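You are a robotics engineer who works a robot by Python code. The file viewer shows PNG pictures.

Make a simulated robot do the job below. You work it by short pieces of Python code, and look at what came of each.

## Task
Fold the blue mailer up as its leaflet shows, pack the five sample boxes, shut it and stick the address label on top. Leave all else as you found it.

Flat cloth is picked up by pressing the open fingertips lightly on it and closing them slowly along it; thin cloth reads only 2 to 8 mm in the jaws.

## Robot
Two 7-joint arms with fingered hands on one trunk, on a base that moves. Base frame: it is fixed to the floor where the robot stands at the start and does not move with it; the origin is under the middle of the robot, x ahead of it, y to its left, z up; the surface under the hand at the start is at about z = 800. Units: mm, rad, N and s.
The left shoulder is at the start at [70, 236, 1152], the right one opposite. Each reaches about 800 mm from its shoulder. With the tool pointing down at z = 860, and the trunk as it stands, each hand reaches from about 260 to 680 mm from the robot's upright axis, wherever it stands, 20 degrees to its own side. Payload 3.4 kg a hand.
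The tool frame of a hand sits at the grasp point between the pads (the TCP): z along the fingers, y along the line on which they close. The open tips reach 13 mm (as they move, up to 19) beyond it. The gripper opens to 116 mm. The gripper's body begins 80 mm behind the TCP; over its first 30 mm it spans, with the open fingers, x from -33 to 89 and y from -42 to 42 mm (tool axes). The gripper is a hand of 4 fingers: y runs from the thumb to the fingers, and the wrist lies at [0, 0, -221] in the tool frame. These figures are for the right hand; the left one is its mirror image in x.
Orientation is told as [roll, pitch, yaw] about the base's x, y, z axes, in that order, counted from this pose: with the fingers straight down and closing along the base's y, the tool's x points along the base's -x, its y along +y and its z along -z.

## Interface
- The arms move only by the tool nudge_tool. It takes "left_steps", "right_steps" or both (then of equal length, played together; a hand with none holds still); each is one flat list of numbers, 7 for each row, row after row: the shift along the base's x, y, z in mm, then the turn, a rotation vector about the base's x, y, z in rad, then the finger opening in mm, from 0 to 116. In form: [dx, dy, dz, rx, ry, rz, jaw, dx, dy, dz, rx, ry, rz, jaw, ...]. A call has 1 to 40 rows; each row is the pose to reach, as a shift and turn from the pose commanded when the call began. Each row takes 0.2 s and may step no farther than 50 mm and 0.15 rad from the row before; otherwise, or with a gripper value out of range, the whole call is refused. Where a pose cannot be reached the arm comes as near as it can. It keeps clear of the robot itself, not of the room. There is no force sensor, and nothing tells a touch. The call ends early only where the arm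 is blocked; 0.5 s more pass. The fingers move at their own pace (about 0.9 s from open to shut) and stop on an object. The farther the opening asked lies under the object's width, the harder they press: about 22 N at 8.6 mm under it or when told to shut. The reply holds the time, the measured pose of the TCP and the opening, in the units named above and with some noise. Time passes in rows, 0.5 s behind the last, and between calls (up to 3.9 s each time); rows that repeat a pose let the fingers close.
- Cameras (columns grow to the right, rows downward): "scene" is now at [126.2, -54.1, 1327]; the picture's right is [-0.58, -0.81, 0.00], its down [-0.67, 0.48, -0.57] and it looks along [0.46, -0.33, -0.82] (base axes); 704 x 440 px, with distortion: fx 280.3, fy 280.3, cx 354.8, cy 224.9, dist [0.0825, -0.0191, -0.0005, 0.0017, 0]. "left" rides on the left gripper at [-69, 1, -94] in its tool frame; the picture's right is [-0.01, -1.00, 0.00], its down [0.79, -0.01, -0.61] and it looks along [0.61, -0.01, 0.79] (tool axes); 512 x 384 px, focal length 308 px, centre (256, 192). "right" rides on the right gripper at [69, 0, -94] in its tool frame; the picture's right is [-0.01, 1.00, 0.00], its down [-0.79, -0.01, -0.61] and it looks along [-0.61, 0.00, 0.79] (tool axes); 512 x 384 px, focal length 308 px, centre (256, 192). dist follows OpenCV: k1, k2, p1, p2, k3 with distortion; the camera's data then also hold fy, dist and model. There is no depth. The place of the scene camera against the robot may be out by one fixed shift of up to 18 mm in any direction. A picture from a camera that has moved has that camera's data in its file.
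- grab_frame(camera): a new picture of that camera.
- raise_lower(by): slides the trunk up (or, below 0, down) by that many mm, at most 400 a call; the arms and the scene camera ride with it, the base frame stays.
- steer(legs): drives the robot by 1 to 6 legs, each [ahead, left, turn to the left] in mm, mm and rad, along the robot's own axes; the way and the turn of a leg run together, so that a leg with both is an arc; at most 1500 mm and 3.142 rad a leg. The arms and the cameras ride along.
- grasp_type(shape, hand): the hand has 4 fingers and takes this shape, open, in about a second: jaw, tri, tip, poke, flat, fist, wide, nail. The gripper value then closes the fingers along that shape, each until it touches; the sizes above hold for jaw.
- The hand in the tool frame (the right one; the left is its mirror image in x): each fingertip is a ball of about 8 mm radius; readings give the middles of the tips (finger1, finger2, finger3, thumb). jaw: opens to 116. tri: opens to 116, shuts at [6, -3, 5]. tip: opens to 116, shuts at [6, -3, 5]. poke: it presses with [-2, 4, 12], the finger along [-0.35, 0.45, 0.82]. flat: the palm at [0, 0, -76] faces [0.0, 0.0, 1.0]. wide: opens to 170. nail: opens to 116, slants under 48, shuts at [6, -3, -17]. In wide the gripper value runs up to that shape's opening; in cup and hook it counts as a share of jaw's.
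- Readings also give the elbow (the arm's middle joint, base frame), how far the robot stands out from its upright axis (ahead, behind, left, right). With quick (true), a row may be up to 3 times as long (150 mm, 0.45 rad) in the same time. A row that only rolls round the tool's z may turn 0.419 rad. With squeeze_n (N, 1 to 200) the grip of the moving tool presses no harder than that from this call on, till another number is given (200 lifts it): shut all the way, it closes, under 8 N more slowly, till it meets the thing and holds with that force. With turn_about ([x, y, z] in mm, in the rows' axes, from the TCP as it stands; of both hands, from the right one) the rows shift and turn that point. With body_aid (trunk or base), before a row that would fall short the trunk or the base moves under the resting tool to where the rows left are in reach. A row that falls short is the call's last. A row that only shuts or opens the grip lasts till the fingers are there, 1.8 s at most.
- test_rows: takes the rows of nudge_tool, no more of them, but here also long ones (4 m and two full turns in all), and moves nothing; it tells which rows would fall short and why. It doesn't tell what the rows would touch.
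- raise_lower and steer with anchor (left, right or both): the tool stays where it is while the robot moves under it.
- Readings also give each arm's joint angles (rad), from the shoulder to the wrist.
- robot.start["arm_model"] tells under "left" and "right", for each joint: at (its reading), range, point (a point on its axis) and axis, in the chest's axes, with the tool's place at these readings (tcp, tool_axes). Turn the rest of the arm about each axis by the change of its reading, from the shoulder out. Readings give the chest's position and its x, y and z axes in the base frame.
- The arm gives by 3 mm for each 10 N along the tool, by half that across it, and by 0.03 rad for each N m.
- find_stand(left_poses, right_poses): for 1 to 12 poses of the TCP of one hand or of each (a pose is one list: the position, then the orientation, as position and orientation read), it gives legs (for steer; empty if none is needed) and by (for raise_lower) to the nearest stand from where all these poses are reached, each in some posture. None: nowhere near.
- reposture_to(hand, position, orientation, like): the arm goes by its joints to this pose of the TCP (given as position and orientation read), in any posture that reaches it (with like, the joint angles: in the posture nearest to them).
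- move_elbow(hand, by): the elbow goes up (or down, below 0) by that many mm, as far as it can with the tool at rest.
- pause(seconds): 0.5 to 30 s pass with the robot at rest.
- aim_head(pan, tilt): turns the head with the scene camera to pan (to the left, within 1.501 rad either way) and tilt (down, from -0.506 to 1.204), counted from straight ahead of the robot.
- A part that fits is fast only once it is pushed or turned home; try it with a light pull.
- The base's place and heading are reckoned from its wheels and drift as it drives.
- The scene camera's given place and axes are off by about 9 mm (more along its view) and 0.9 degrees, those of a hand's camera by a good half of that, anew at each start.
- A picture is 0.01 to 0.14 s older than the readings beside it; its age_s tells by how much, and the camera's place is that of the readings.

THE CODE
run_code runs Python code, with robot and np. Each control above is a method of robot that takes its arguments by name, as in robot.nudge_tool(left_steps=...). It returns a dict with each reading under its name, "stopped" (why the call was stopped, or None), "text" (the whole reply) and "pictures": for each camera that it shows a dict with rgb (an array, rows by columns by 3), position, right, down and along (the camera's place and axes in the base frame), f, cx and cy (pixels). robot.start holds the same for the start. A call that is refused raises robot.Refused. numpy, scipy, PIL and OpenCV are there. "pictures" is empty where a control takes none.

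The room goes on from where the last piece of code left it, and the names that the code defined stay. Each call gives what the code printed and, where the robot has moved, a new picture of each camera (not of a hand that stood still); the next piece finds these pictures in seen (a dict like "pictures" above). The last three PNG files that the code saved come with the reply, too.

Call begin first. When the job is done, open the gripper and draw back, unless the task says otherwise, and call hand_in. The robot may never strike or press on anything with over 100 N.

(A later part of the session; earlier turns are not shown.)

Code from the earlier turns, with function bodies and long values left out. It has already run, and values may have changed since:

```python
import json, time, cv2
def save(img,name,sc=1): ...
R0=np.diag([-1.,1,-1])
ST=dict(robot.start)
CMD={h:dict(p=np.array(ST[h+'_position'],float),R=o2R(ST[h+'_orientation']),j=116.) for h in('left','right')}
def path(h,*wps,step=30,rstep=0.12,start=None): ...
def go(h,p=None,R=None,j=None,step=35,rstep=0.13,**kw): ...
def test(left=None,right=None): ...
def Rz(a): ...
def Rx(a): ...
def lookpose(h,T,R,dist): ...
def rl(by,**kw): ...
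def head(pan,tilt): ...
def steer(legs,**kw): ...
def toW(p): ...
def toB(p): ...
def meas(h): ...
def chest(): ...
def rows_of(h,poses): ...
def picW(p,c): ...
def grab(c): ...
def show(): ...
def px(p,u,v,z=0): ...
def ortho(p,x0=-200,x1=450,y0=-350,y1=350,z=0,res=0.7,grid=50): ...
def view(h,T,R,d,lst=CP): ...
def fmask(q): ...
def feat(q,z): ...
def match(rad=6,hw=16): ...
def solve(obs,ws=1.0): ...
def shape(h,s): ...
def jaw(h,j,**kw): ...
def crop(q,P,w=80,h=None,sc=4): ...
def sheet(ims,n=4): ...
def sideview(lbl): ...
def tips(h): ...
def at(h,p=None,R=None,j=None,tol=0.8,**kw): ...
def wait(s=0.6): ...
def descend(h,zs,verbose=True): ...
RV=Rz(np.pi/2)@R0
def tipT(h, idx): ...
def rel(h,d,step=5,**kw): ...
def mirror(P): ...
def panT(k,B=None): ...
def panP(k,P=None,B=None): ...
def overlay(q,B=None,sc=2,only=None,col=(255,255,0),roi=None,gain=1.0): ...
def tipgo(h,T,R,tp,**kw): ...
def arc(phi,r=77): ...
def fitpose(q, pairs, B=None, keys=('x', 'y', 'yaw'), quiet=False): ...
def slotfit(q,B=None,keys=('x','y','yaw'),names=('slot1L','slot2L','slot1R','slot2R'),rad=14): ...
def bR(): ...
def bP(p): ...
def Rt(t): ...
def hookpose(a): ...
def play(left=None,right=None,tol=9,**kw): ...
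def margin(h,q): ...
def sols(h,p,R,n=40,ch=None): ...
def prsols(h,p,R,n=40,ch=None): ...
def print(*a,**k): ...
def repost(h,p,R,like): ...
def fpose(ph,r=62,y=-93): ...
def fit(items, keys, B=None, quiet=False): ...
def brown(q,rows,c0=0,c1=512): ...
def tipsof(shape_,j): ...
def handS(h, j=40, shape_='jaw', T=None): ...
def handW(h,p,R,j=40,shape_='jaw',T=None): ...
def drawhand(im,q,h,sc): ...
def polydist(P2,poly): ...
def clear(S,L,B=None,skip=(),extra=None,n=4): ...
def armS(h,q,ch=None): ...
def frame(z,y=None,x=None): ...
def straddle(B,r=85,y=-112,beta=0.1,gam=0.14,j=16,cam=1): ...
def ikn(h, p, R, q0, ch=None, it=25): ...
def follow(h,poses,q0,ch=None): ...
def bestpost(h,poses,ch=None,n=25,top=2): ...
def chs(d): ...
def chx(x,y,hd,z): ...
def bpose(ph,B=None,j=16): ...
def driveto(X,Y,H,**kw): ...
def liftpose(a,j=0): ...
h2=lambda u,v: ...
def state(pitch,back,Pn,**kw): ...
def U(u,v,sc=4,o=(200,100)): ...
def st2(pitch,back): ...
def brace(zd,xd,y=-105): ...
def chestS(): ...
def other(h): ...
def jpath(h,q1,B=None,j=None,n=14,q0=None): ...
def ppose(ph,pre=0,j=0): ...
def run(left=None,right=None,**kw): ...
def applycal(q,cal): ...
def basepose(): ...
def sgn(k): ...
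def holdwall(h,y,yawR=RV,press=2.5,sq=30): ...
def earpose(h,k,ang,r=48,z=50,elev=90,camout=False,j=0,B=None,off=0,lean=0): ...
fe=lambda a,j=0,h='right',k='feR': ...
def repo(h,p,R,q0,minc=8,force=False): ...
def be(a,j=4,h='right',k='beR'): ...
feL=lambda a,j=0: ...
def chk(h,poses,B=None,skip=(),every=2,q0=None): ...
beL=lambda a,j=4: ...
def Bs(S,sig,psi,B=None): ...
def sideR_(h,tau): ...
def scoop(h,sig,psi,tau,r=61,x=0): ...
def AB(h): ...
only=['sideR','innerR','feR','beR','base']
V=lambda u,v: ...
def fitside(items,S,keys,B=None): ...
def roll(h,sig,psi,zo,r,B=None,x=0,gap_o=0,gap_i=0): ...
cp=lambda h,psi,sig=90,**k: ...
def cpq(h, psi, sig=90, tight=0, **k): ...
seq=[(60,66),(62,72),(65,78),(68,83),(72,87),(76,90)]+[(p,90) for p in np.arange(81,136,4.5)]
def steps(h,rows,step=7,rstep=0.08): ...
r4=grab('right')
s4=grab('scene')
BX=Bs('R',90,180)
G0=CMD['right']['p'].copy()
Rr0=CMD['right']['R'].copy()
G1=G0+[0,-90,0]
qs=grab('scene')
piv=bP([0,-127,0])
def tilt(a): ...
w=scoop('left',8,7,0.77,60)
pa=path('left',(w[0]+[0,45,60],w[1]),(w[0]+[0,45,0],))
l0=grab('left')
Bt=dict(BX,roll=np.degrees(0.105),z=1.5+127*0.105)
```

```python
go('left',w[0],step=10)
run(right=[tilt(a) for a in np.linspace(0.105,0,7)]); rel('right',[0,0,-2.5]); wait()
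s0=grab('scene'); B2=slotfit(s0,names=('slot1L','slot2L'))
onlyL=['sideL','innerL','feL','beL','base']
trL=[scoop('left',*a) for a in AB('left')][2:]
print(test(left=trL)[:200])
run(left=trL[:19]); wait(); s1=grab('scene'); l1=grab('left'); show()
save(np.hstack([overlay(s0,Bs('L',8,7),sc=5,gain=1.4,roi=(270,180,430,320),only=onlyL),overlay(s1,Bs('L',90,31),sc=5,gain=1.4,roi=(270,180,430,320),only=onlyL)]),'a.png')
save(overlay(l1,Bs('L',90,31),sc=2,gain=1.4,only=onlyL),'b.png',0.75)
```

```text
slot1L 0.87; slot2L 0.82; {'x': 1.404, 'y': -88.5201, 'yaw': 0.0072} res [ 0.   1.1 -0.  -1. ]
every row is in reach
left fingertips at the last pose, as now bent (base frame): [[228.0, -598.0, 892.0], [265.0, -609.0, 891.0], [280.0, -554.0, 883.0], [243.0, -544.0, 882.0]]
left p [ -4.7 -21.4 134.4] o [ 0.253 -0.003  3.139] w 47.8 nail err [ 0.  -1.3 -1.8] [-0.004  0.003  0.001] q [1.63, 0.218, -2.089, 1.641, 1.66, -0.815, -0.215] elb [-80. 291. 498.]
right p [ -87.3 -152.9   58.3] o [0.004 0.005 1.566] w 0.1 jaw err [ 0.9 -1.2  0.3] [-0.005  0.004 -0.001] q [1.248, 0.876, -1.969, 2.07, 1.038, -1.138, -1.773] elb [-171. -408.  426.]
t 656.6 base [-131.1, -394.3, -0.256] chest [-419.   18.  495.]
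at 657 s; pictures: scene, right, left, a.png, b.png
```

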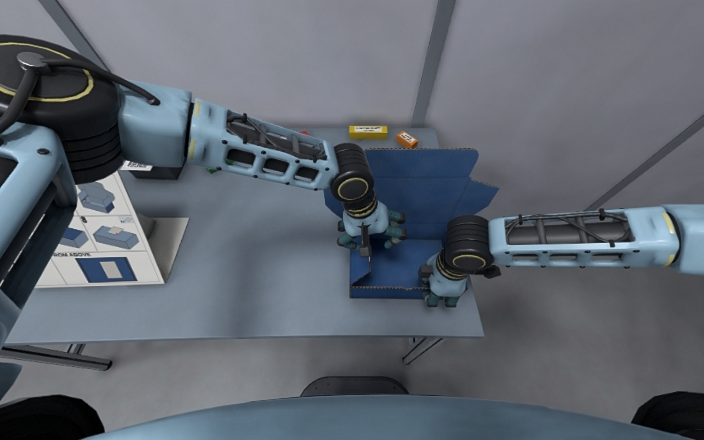

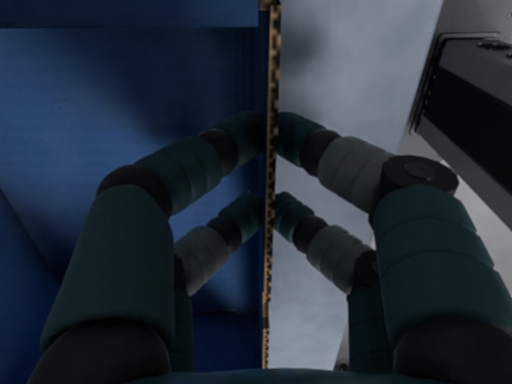

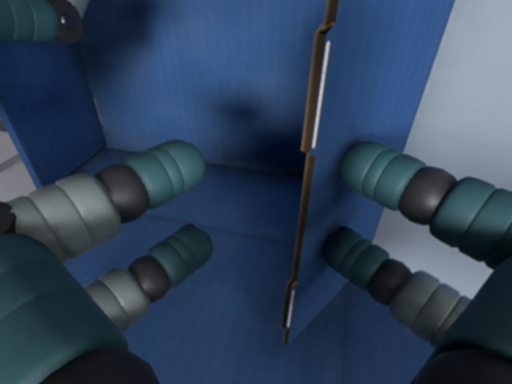

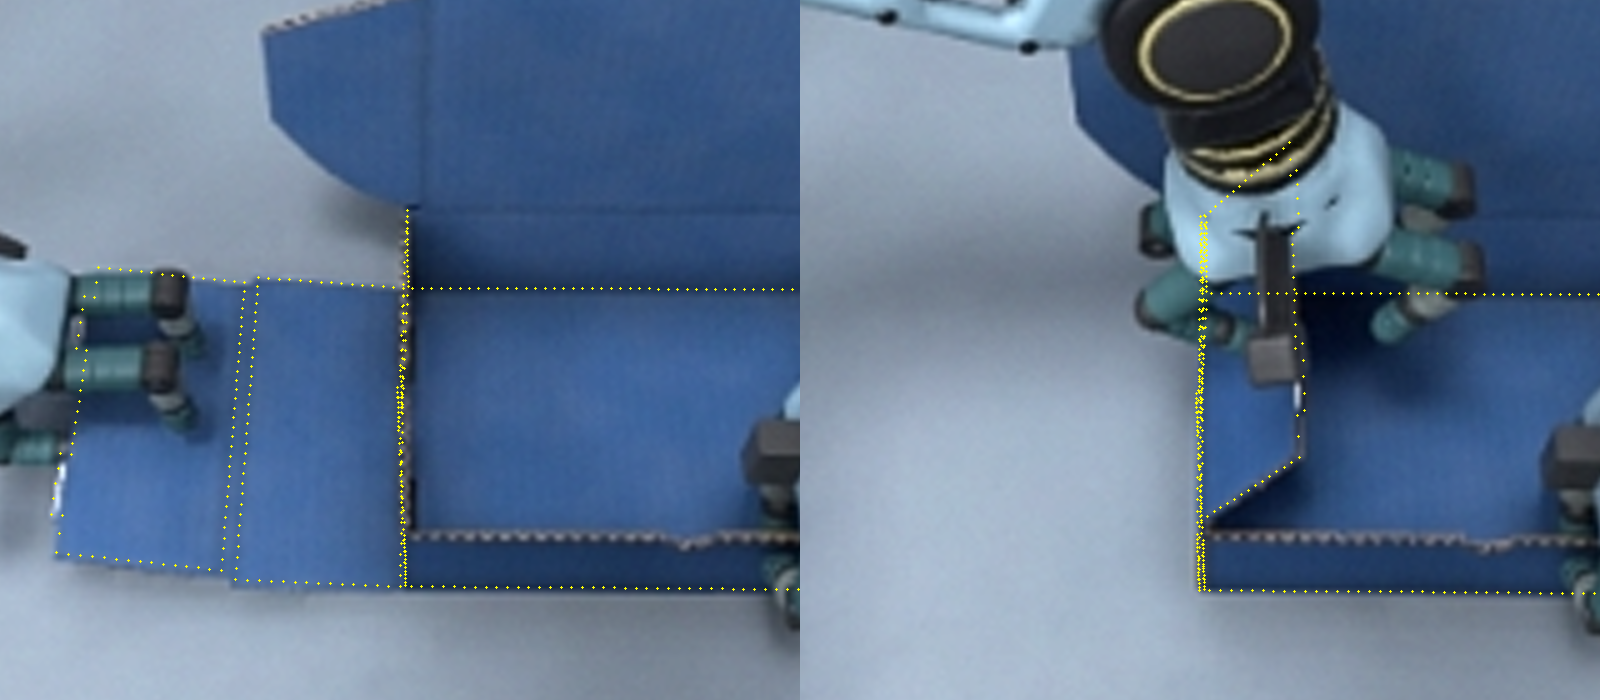

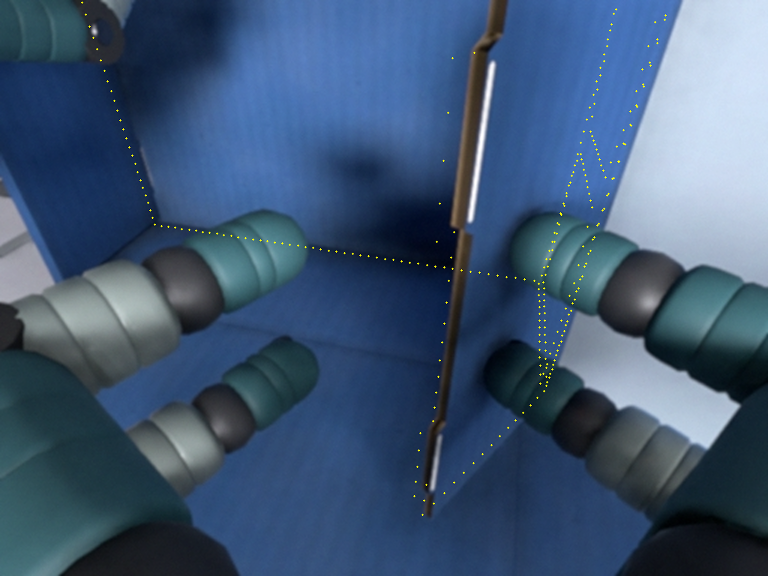

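```python
AL=AB('left')[2:]
for i in(-4,-2,-1): print(AL[i][:2],clear(*handW('left',trL[i][0],trL[i][1],48,'nail'),Bs('L',*AL[i][:2]),extra=other('left'),skip=('innerL',),n=2))
run(left=trL[19:]); wait(); show(); s2=grab('scene')
run(left=trL[19:][::-2]+trL[10:19][::-2]); wait(); s3=grab('scene')
rel('left',[0,35,10],step=15); shape('left','jaw'); jaw('left',84)
w,_=cp('left',60,66,gap_o=10,gap_i=10); print(w[0],w[2])
run(left=path('left',(w[0]-w[1][:,2]*35,w[1],84),(w[0],w[1],84),step=15)); wait()
l3=grab('left'); s4=grab('scene'); show()
save(np.hstack([overlay(s2,Bs('L',90,101),sc=5,gain=1.4,roi=(290,180,450,320),only=onlyL),overlay(s3,Bs('L',68,58),sc=5,gain=1.4,roi=(290,180,450,320),only=onlyL)]),'a.png')
save(overlay(l3,Bs('L',68,58),sc=2,gain=1.4,only=onlyL),'b.png',0.75)
```

```text
(90, np.int64(86)) [(16.1, 'other:palm', 'prox0'), (34.0, 'lid', 'box')]
(90, np.int64(96)) [(15.0, 'other:palm', 'prox0'), (28.4, 'stripL', 'prox2')]
(90, np.int64(101)) [(16.2, 'other:palm', 'prox0'), (24.3, 'stripL', 'prox3')]
left p [ -5.1 -63.1  74.4] o [ 0.156 -0.002  3.137] w 48.0 nail err [-0.2 -2.5 -0.2] [-0.001  0.002 -0.001] q [1.464, -0.033, -2.112, 1.328, 1.634, -0.869, -0.22] elb [-84. 222. 451.]
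right p [ -87.3 -153.1   58.3] o [0.004 0.003 1.566] w 0.1 jaw err [ 0.8 -1.4  0.3] [-0.003  0.004 -0.001] q [1.248, 0.874, -1.969, 2.07, 1.038, -1.138, -1.773] elb [-166. -408.  422.]
t 660.5 base [-131.1, -394.3, -0.256] chest [-420.   17.  496.]
[-4.425 67.684 92.499] 73.24082518351072
left p [-3.6 68.5 93.3] o [ 1.271 -0.002  3.14 ] w 83.0 jaw err [0.9 0.8 0.8] [0.006 0.002 0.002] q [0.632, 0.764, -1.302, 1.389, 2.573, -0.836, -1.983] elb [-221.  427.  319.]
right p [ -86.9 -152.1   59.7] o [0.004 0.001 1.566] w 0.1 jaw err [ 1.3 -0.4  1.7] [-0.001  0.004 -0.001] q [1.26, 0.883, -1.963, 2.086, 1.049, -1.148, -1.775] elb [-168. -410.  417.]
t 671.4 base [-131.1, -394.3, -0.256] chest [-420.   19.  489.]
at 671 s; pictures: scene, left, a.png, b.png
```

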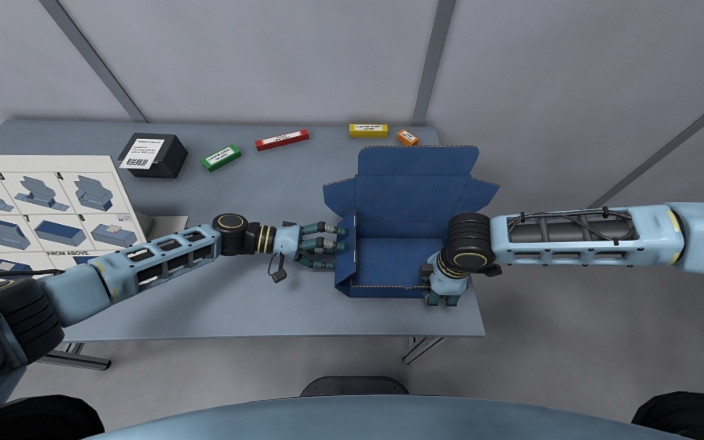

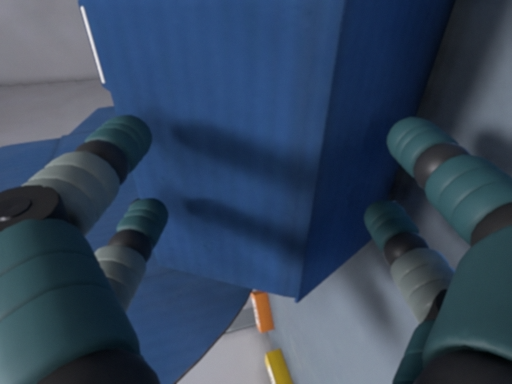

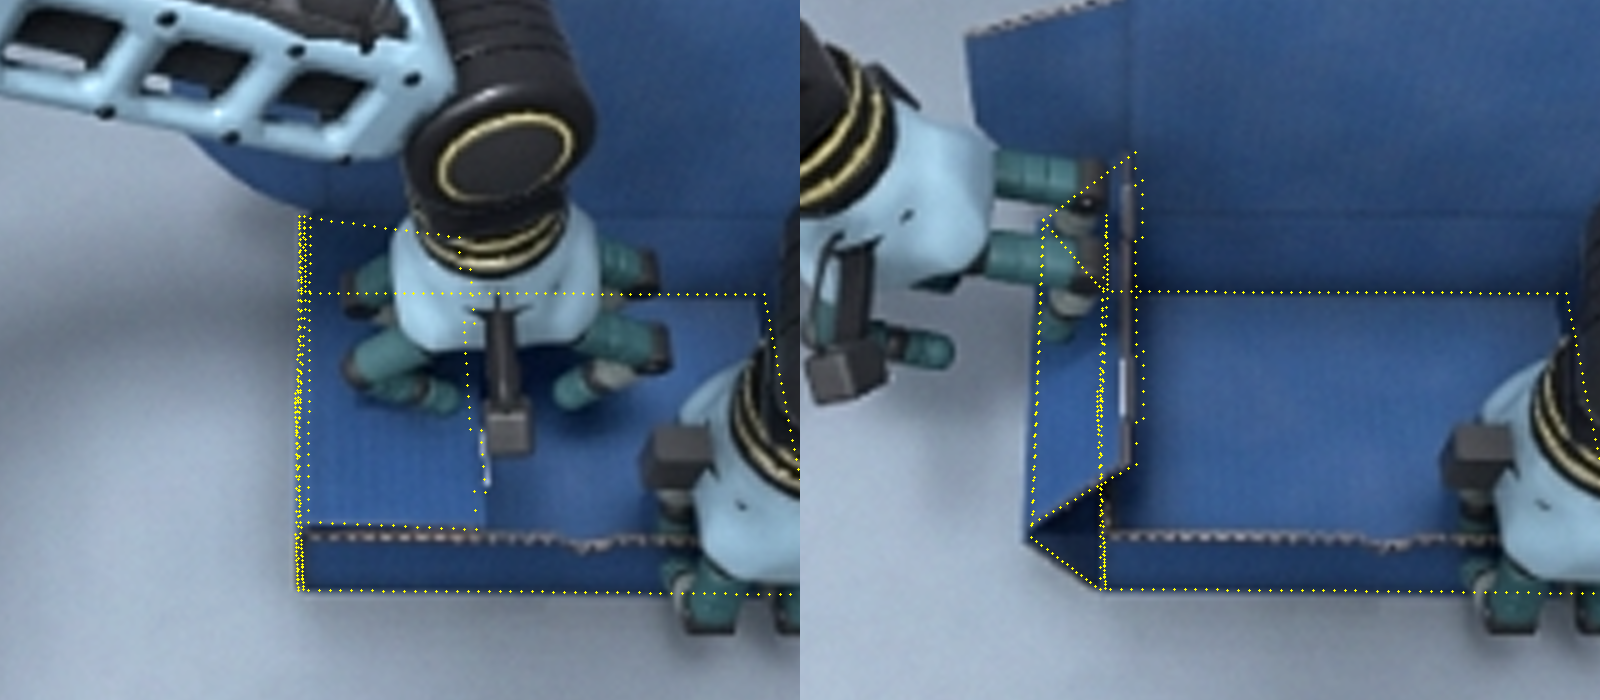

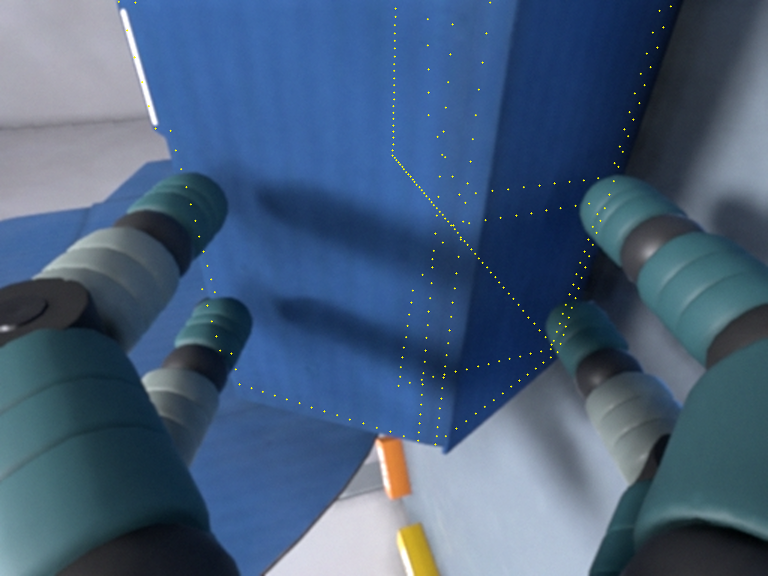

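```python
run(left=steps('left',[cpq('left',p,sg,tight=2) for p,sg in seq])); wait(); show()
ims=[overlay(grab('left'),Bs('L',90,135),sc=2,gain=1.6,only=onlyL)]
run(left=steps('left',[cpq('left',p,tight=2) for p in[140,145,150,155,160,164,168,172]])); wait(); show()
ims.append(overlay(grab('left'),Bs('L',90,172),sc=2,gain=1.6,only=onlyL))
save(np.hstack(ims),'b.png',0.75)
```

```text
left p [-3.8 12.8 51.5] o [0.102 0.001 3.139] w 45.4 jaw err [ 0.8 -0.  -0.1] [-0.    -0.001  0.001] q [1.368, 0.209, -2.021, 1.485, 1.414, -0.969, -0.225] elb [-88. 289. 426.]
right p [ -87.6 -152.8   59.2] o [0.005 0.002 1.564] w 0.1 jaw err [ 0.5 -1.1  1.2] [-0.002  0.005 -0.003] q [1.257, 0.883, -1.965, 2.082, 1.047, -1.147, -1.773] elb [-167. -411.  422.]
t 677.7 base [-131.1, -394.3, -0.256] chest [-420.   17.  490.]
left p [-3.2 22.3 36.8] o [0.008 0.004 3.139] w 28.4 jaw err [ 1.3 -3.8  7.4] [-0.008 -0.004  0.001] q [1.374, 0.143, -2.077, 1.419, 1.431, -1.011, -0.213] elb [-89. 270. 421.]
right p [ -87.9 -152.5   58.9] o [0.004 0.    1.564] w 0.1 jaw err [ 0.3 -0.8  0.9] [ 0.     0.004 -0.003] q [1.262, 0.883, -1.962, 2.086, 1.052, -1.15, -1.775] elb [-170. -411.  419.]
t 680.6 base [-131.1, -394.3, -0.256] chest [-421.   16.  488.]
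at 681 s; pictures: scene, left, b.png
```

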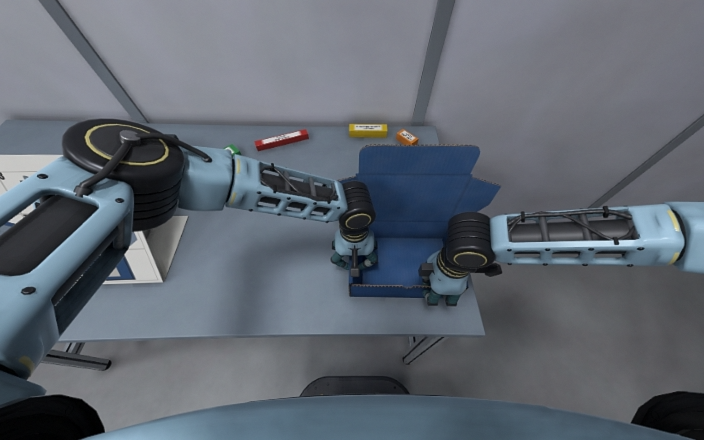

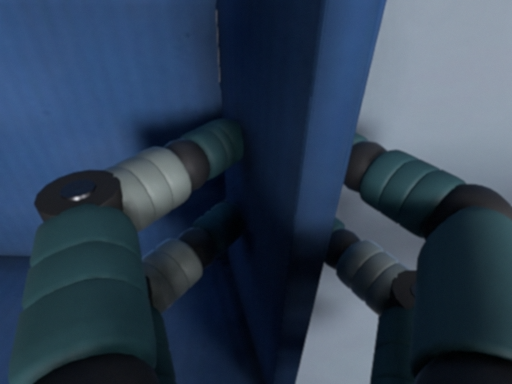

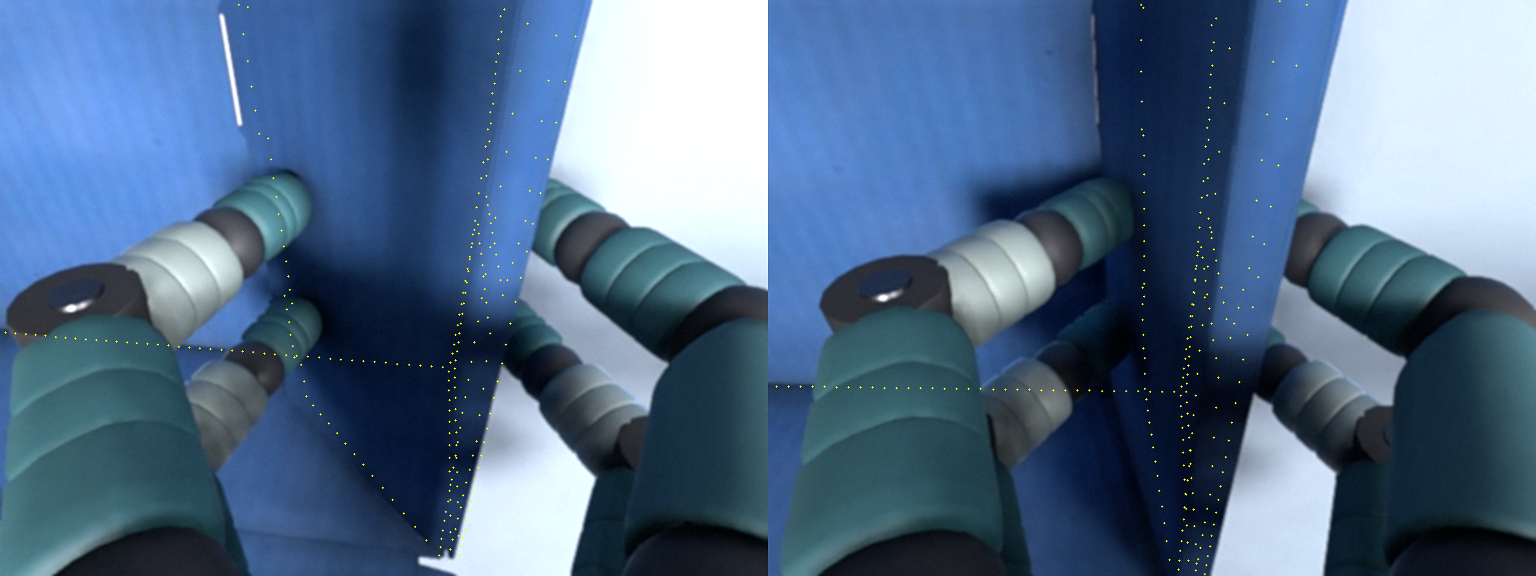

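```python
go('left',[-4.5,21,38],None,None); jaw('left',40); go('left',[-4.5,13,38]); wait(); show(); print(tips('left').round(1))
ims=[overlay(grab('left'),Bs('L',90,150),sc=2,gain=1.6,only=onlyL)]
for j,y in[(32,17),(24,21),(16,25)]:
    play(left=[(np.array([-4.5,y,36.]),CMD['left']['R'],j)]*2); print(j,ST['left_width'],np.round(meas('left')[0]-CMD['left']['p'],1),tips('left')[:,1].round(1))
ims.append(overlay(grab('left'),Bs('L',90,172),sc=2,gain=1.6,only=onlyL))
save(np.hstack(ims),'b.png',0.75)
```

```text
left p [-3.6 11.8 37.7] o [ 0.001 -0.001  3.138] w 40.6 jaw err [ 0.9 -1.2 -0.3] [-0.001  0.001  0.   ] q [1.365, 0.108, -2.066, 1.388, 1.438, -1.031, -0.211] elb [-87. 260. 419.]
right p [ -86.6 -152.6   59.2] o [0.004 0.003 1.567] w 0.1 jaw err [ 1.5 -0.9  1.2] [-0.003  0.004 -0.   ] q [1.262, 0.887, -1.962, 2.091, 1.051, -1.152, -1.775] elb [-167. -411.  419.]
t 684.1 base [-131.1, -394.3, -0.256] chest [-419.   17.  488.]
[[-22.7 -15.   33.4]
 [ 15.7 -16.2  33.2]
 [ 16.1  40.   32.9]
 [-22.4  41.8  32.7]]
32 22.0 [ 1.6  2.5 -1.1] [10.6  9.3 36.3 37. ]
24 25.4 [ 0.3 -2.1 -1.3] [ 8.2  8.  39.  39.2]
16 19.3 [ 0.8 -0.7 -0.9] [18.6 17.7 38.7 38.6]
at 687 s; pictures: scene, left, b.png
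```

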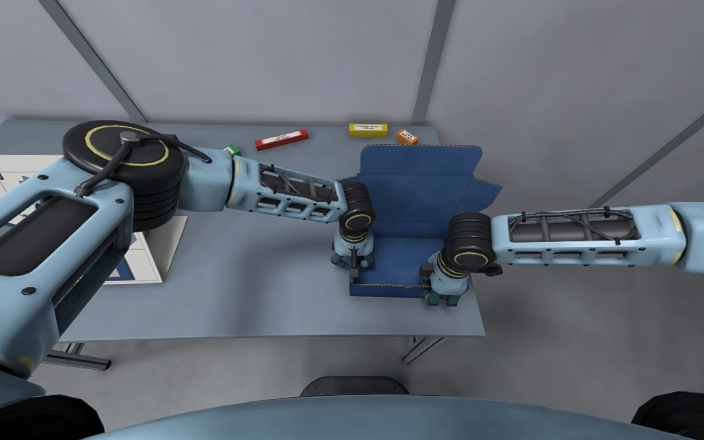

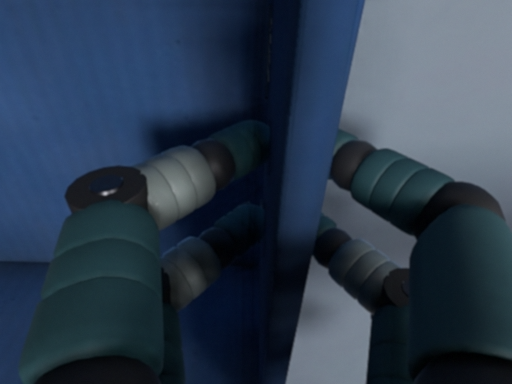

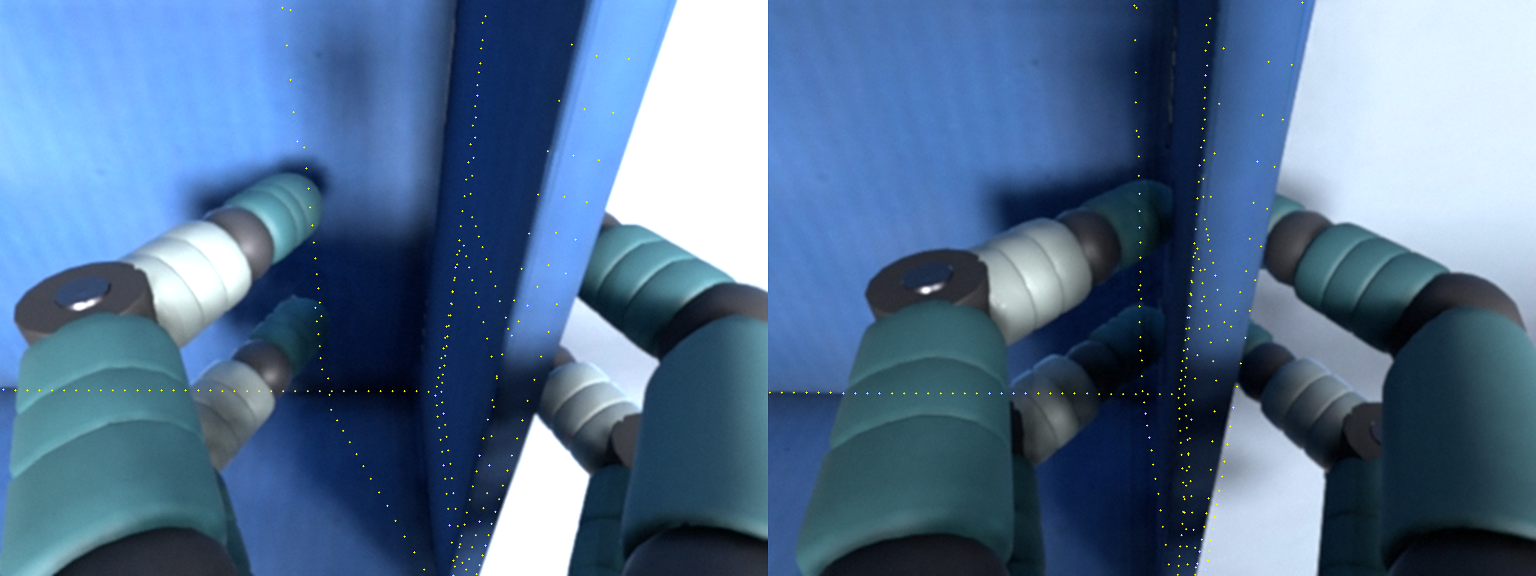

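```python
go('left',[-4.5,29,36]); jaw('left',0,squeeze_n=30); wait(0.5); print(ST['left_width'],tips('left')[:,1].round(1),np.round(meas('left')[0]-CMD['left']['p'],1))
jaw('left',50,squeeze_n=200); wait(1)
rel('left',[0,0,80],step=20); jaw('left',116)
jaw('right',30,squeeze_n=200); rel('right',[0,0,60],step=20)
run(left=path('left',([-20,0,130],Rz(np.pi+0.8)@R0),([-20,-25,110],Rz(-np.pi/2)@R0)),right=path('right',([-70,-290,190],))); wait()
BX=Bs('L',90,180); BX.update(feL=90,beL=90)
l4=grab('left'); s4=grab('scene'); show()
save((l4['rgb'][::-1,::-1]*1.6).clip(0,255).astype(np.uint8),'a.png',2)
```

```text
18.8 [20.8 20.2 40.4 40.4] [ 0.3 -1.4 -1.4]
left p [-20.5 -25.8 109.5] o [-0.001  0.002 -1.573] w 114.5 jaw err [-0.5 -0.8 -0.5] [ 0.002  0.001 -0.002] q [1.454, 0.079, -1.941, 1.503, 1.473, -1.185, 1.457] elb [-82. 252. 447.]
right p [ -68.5 -291.1  191.2] o [0.005 0.    1.567] w 30.6 jaw err [ 1.5 -1.1  1.2] [ 0.     0.005 -0.   ] q [1.501, 1.466, -1.777, 2.258, 1.389, -1.367, -2.321] elb [-293. -487.  481.]
t 700.8 base [-131.1, -394.3, -0.256] chest [-418.   16.  491.]
at 701 s; pictures: scene, right, left, a.png
```

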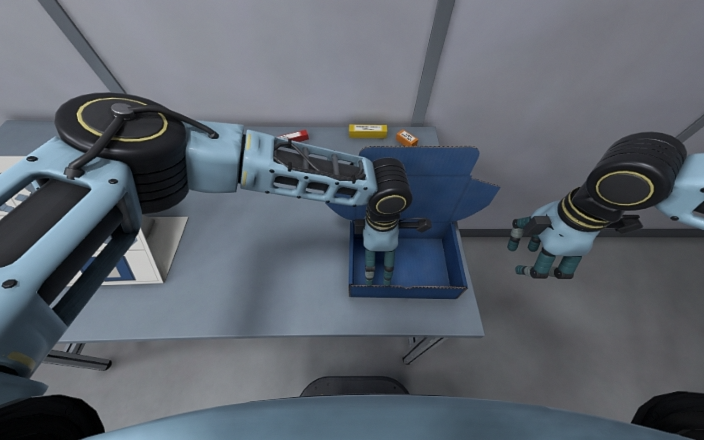

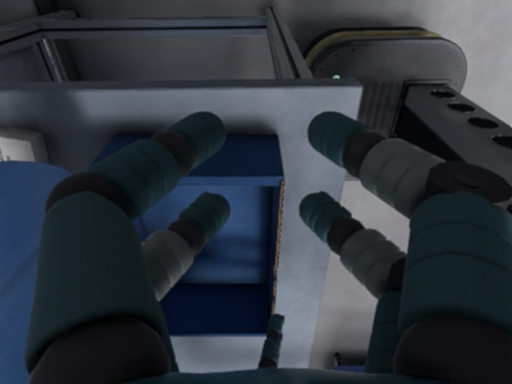

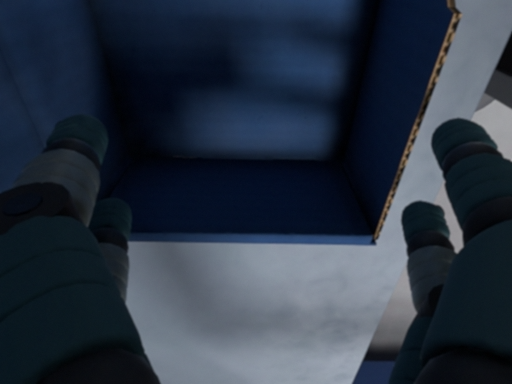

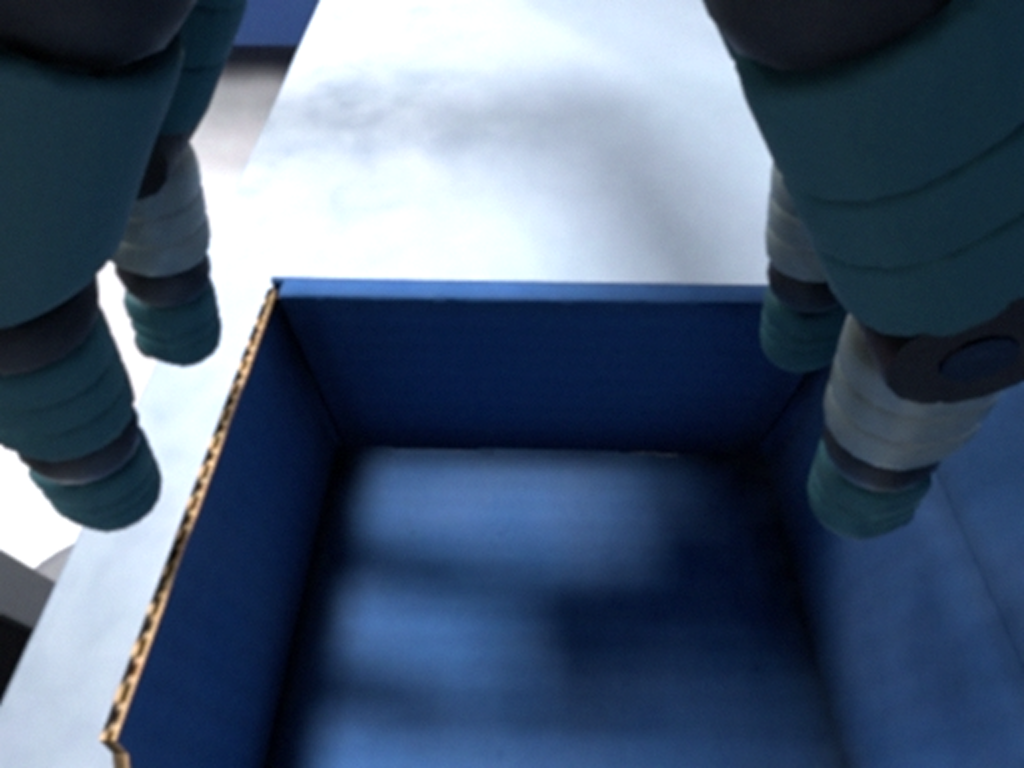

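```python
def prof(q,u,v0,v1): 
    g=q['rgb'][v0:v1,u-12:u+12].astype(float).mean(1); return np.c_[np.arange(v0,v1),g].round(0).astype(int)
for nm,q,u in(('L',l4,250),('R',r4,280)):
    g=q['rgb'][:,u-12:u+12].astype(float).mean(1).sum(1); d=np.abs(np.gradient(g))
    pk=[v for v in range(130,260) if d[v]==d[v-3:v+4].max() and d[v]>3]
    print(nm,[(v,round(d[v]),px(q,u,v,3)[1].round(1),px(q,u,v,80)[1].round(1)) for v in pk])
print(px(l4,373,241,79),px(r4,155,231,79))
def enh(im): 
    x=im.astype(float); return (255*(x/ max(np.percentile(x,98),1)).clip(0,1)**0.6).astype(np.uint8)
save(np.vstack([cv2.resize(enh(l4['rgb'][135:180,130:370]),None,fx=5,fy=5,interpolation=cv2.INTER_CUBIC),cv2.resize(enh(r4['rgb'][130:175,170:410]),None,fx=5,fy=5,interpolation=cv2.INTER_CUBIC)]),'a.png')
```

```text
L [(138, 4, np.float64(8.6), np.float64(-31.0)), (150, 11, np.float64(18.4), np.float64(-24.9)), (159, 28, np.float64(26.1), np.float64(-20.2)), (168, 3, np.float64(34.2), np.float64(-15.2)), (233, 49, np.float64(104.0), np.float64(27.9)), (243, 86, np.float64(117.0), np.float64(35.9))]
R [(136, 3, np.float64(-104.6), np.float64(-66.2)), (152, 8, np.float64(-118.1), np.float64(-74.7)), (222, 18, np.float64(-190.5), np.float64(-120.4)), (231, 70, np.float64(-201.8), np.float64(-127.5))]
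[-85.653  34.921  79.   ] [ -81.805 -127.91    79.   ]
at 701 s; pictures: a.png
```

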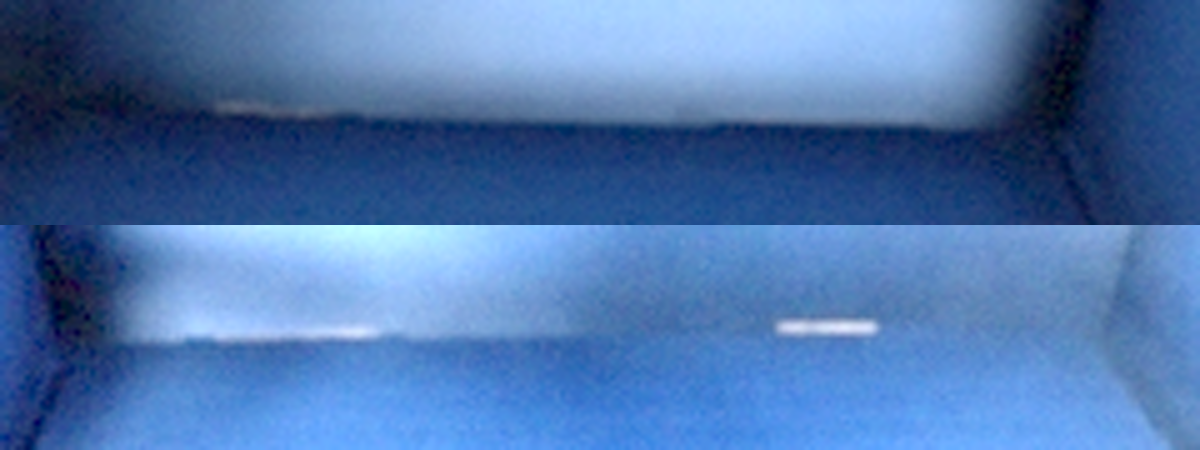

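```python
run(left=path('left',([-20,0,150],),([-20,170,150],Rz(-np.pi)@R0),([0,230,130],RV),([0,150,50],Rx(-0.75)@RV)))
wait(); qs=grab('scene'); show()
def boxfit(q,pairs,keys=('x','y','yaw')):
    return fit([(q,k,a,None,uv) for k,a,uv in pairs],list(keys))
save(overlay(qs,sc=5,gain=1.3,roi=(310,130,520,320)),'a.png')
```

```text
left hand would fall short: row 30, 31, 32, 33, 34, 35, 36, 37, 38 (row 30: joint 6, 7 at its end (1 is at the shoulder); short by 1.0 mm and 0.559 rad; another posture of the arm reaches the last pose; with body_aid the robot looks for a place from which the rows are in reach)
left fingertips at the last pose, as now bent (base frame): [[252.0, -349.0, 833.0], [244.0, -376.0, 859.0], [372.0, -410
Traceback (most recent call last):
  File "code98", line 2, in <module>
    run(left=path('left',([-20,0,150],),([-20,170,150],Rz(-np.pi)@R0),([0,230,130],RV),([0,150,50],Rx(-0.75)@RV)))
    ~~~^^^^^^^^^^^^^^^^^^^^^^^^^^^^^^^^^^^^^^^^^^^^^^^^^^^^^^^^^^^^^^^^^^^^^^^^^^^^^^^^^^^^^^^^^^^^^^^^^^^^^^^^^^^
  File "code65", line 6, in run
    if not t.startswith('every'): print(t[:400]); raise RuntimeError('not in reach')
                                                  ^^^^^^^^^^^^^^^^^^^^^^^^^^^^^^^^^^
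RuntimeError: not in reach
at 701 s; pictures: scene
```

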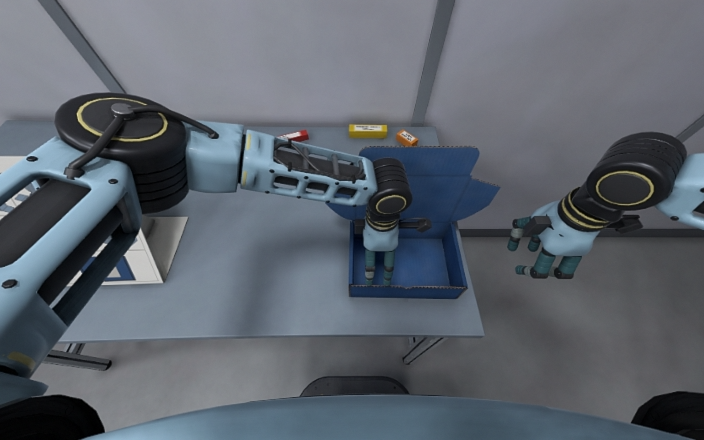

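```python
import inspect
show()
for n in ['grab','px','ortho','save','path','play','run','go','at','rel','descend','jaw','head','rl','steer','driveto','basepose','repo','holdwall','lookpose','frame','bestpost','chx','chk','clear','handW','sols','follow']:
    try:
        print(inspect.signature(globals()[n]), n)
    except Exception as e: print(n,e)
s=grab('scene'); save(s['rgb'],'s.png',2)
```

```text
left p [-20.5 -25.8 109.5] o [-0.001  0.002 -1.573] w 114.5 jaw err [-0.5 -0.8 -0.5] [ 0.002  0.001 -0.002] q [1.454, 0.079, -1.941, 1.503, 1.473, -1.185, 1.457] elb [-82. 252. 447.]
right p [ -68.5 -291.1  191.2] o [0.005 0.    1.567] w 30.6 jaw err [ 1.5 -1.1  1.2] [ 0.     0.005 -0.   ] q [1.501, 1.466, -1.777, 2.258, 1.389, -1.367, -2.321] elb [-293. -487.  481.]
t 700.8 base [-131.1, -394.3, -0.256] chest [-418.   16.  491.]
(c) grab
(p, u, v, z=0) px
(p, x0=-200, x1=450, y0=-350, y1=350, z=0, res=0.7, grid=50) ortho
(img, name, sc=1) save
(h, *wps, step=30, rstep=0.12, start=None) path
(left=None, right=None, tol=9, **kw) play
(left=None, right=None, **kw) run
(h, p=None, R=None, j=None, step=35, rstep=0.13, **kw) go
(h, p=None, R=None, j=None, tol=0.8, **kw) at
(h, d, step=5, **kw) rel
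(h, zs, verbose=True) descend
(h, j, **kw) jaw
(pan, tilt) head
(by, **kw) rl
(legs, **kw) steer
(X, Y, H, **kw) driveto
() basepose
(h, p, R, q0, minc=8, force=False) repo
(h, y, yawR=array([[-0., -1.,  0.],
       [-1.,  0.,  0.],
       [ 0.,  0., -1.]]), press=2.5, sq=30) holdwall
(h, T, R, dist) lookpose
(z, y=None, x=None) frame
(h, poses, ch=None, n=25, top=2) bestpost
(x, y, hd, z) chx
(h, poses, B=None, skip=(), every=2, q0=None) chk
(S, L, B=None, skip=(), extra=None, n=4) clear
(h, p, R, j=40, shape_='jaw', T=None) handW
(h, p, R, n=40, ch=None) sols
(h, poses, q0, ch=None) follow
at 701 s; pictures: s.png
```

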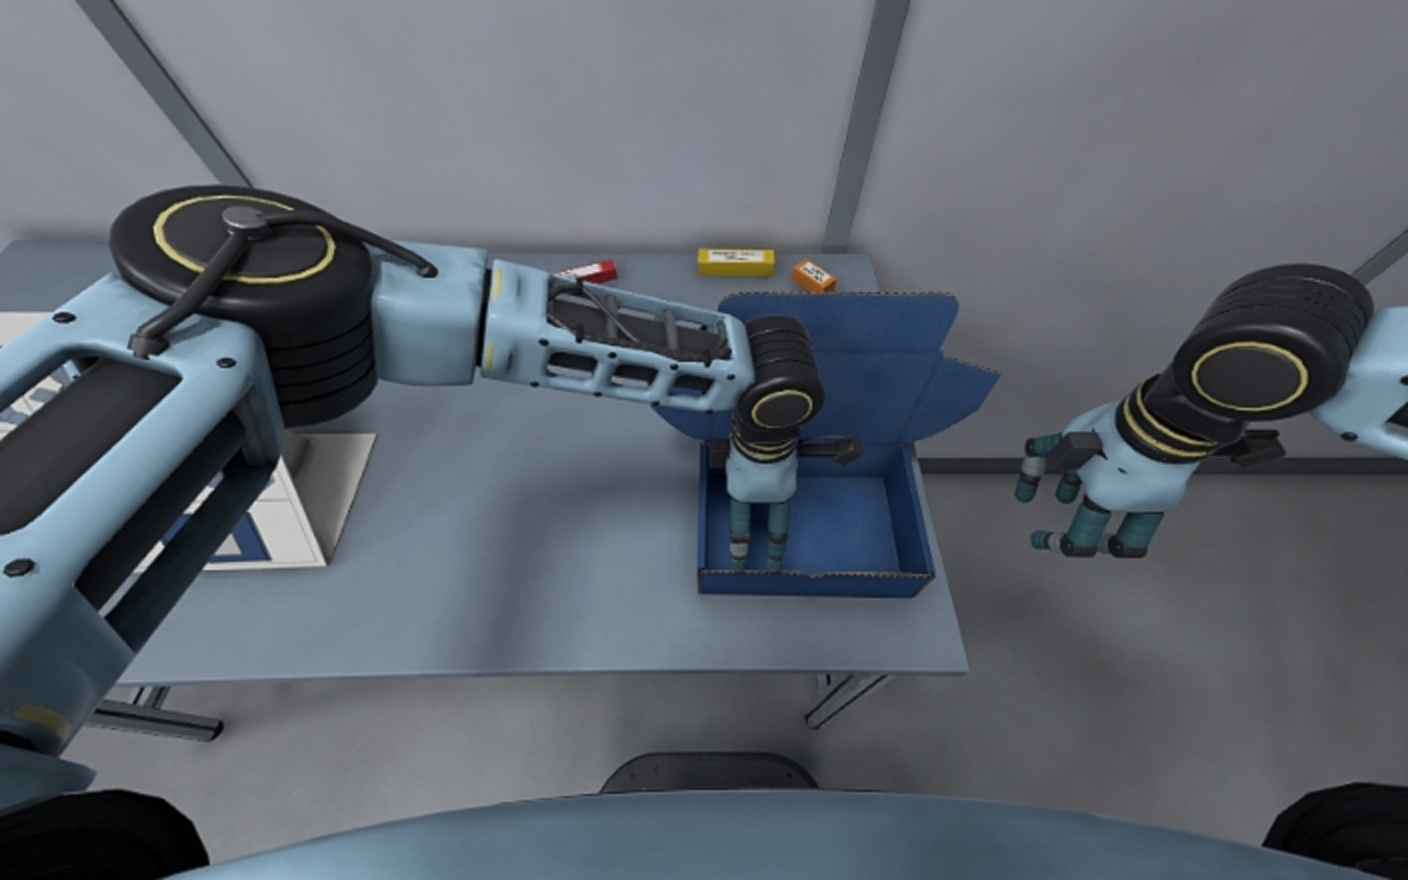

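```python
print({k:v for k,v in ST.items() if 'stands' in k or 'trunk' in k or 'head' in k})
run(left=path('left',([-20,-26,170],None,None),([-40,150,190],None,60)))
ims=[]
for pan,t in [(-0.8,0.9),(-1.4,0.9),(0,1.2),(0.7,0.9)]:
    head(pan,t); s=grab('scene'); ims.append(s['rgb'])
save(np.vstack([np.hstack(ims[:2]),np.hstack(ims[2:])]),'s.png')
print({k:v for k,v in ST.items() if 'stands' in k or 'trunk' in k or 'head' in k})
```

```text
{'trunk travel left (down, up)': [-796.0, 144.0], 'robot x, y, heading': [-131.1, -394.3, -0.256], 'stands out': [478.0, 263.0, 299.0, 573.0], 'head pan, tilt': [0.0, 0.998]}
{'trunk travel left (down, up)': [-796.0, 144.0], 'robot x, y, heading': [-131.1, -394.3, -0.256], 'stands out': [448.0, 263.0, 476.0, 572.0], 'head pan, tilt': [0.698, 0.901]}
at 710 s; pictures: scene, left, s.png
```

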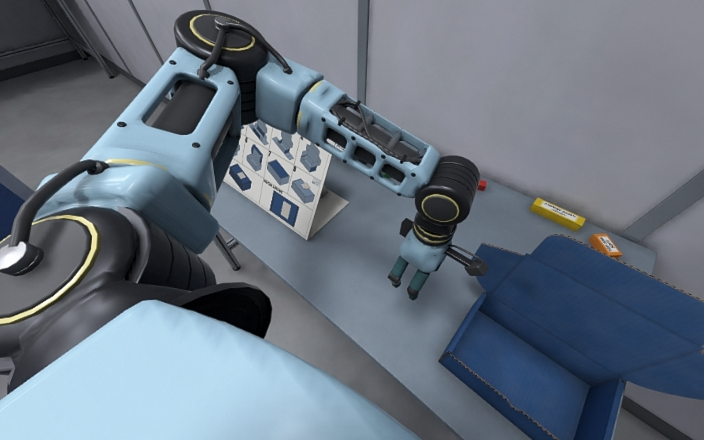

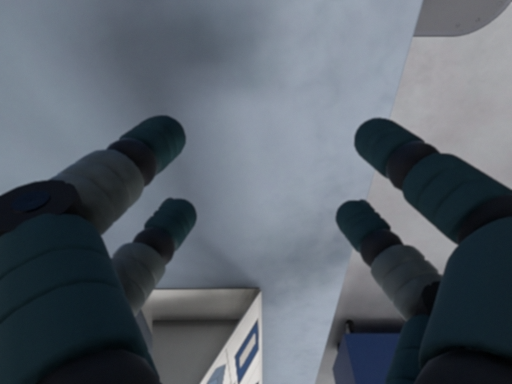

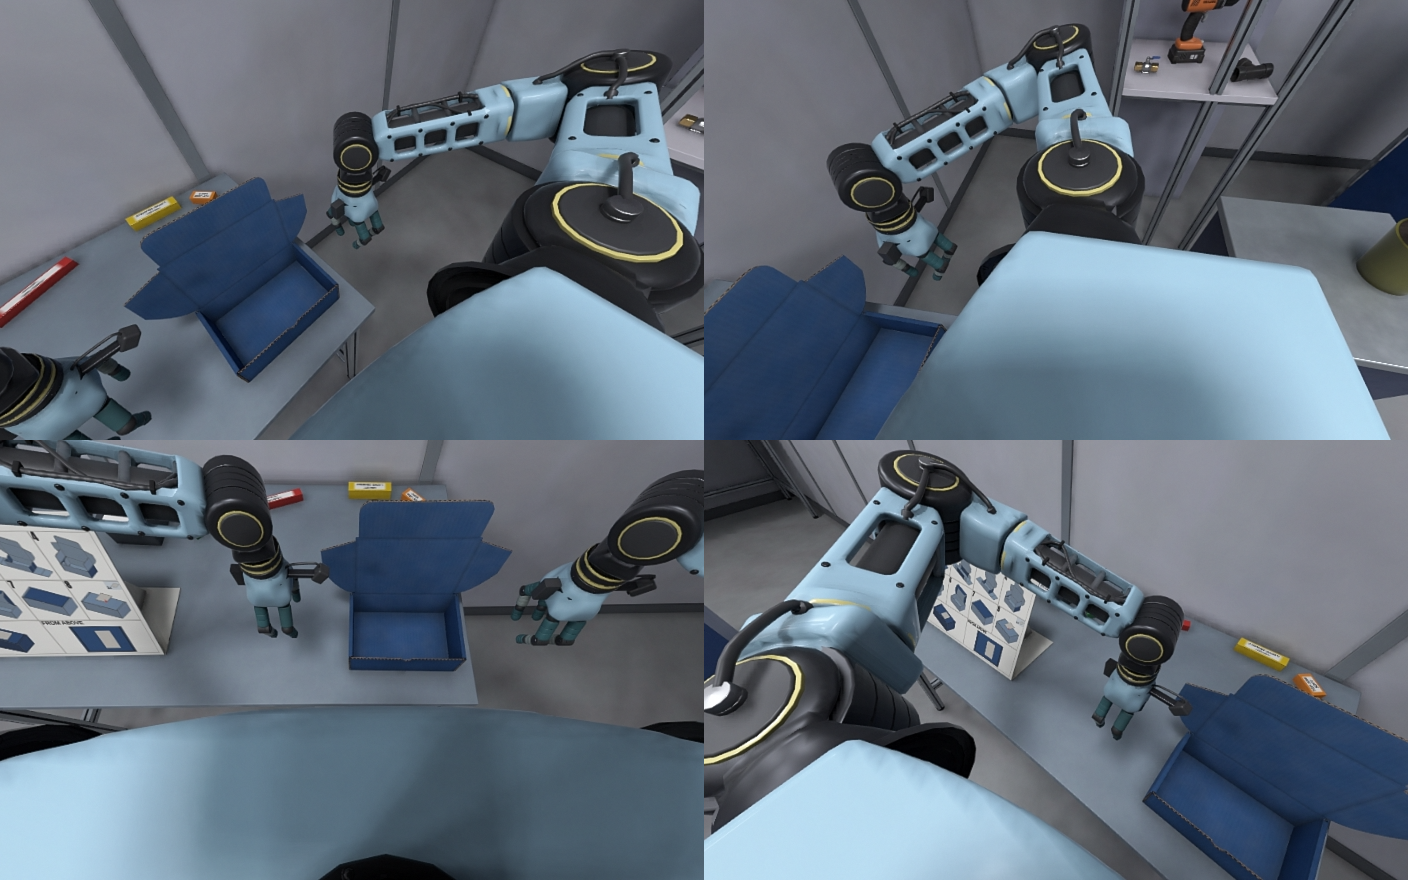

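```python
P=path('left',([-40,170,150],R0,116))
print(chk('left',P,BX))
run(left=P)
l=grab('left'); save(np.rot90(l['rgb'],2).copy(),'l.png',2)
head(-0.9,0.75); s=grab('scene')
head(-1.5,0.75); s2=grab('scene')
o1=ortho(s,-1200,700,-1800,200,z=-800,res=3,grid=200); o2=ortho(s2,-1200,700,-1800,200,z=-800,res=3,grid=200)
save(np.hstack([np.array(o1),np.array(o2)]),'o.png')
```

```text
(np.float64(0.14), [((69.3, 'wingL', 'cam'), 10), ((69.5, 'wingL', 'cam'), 8)])
at 716 s; pictures: scene, left, l.png, o.png
```

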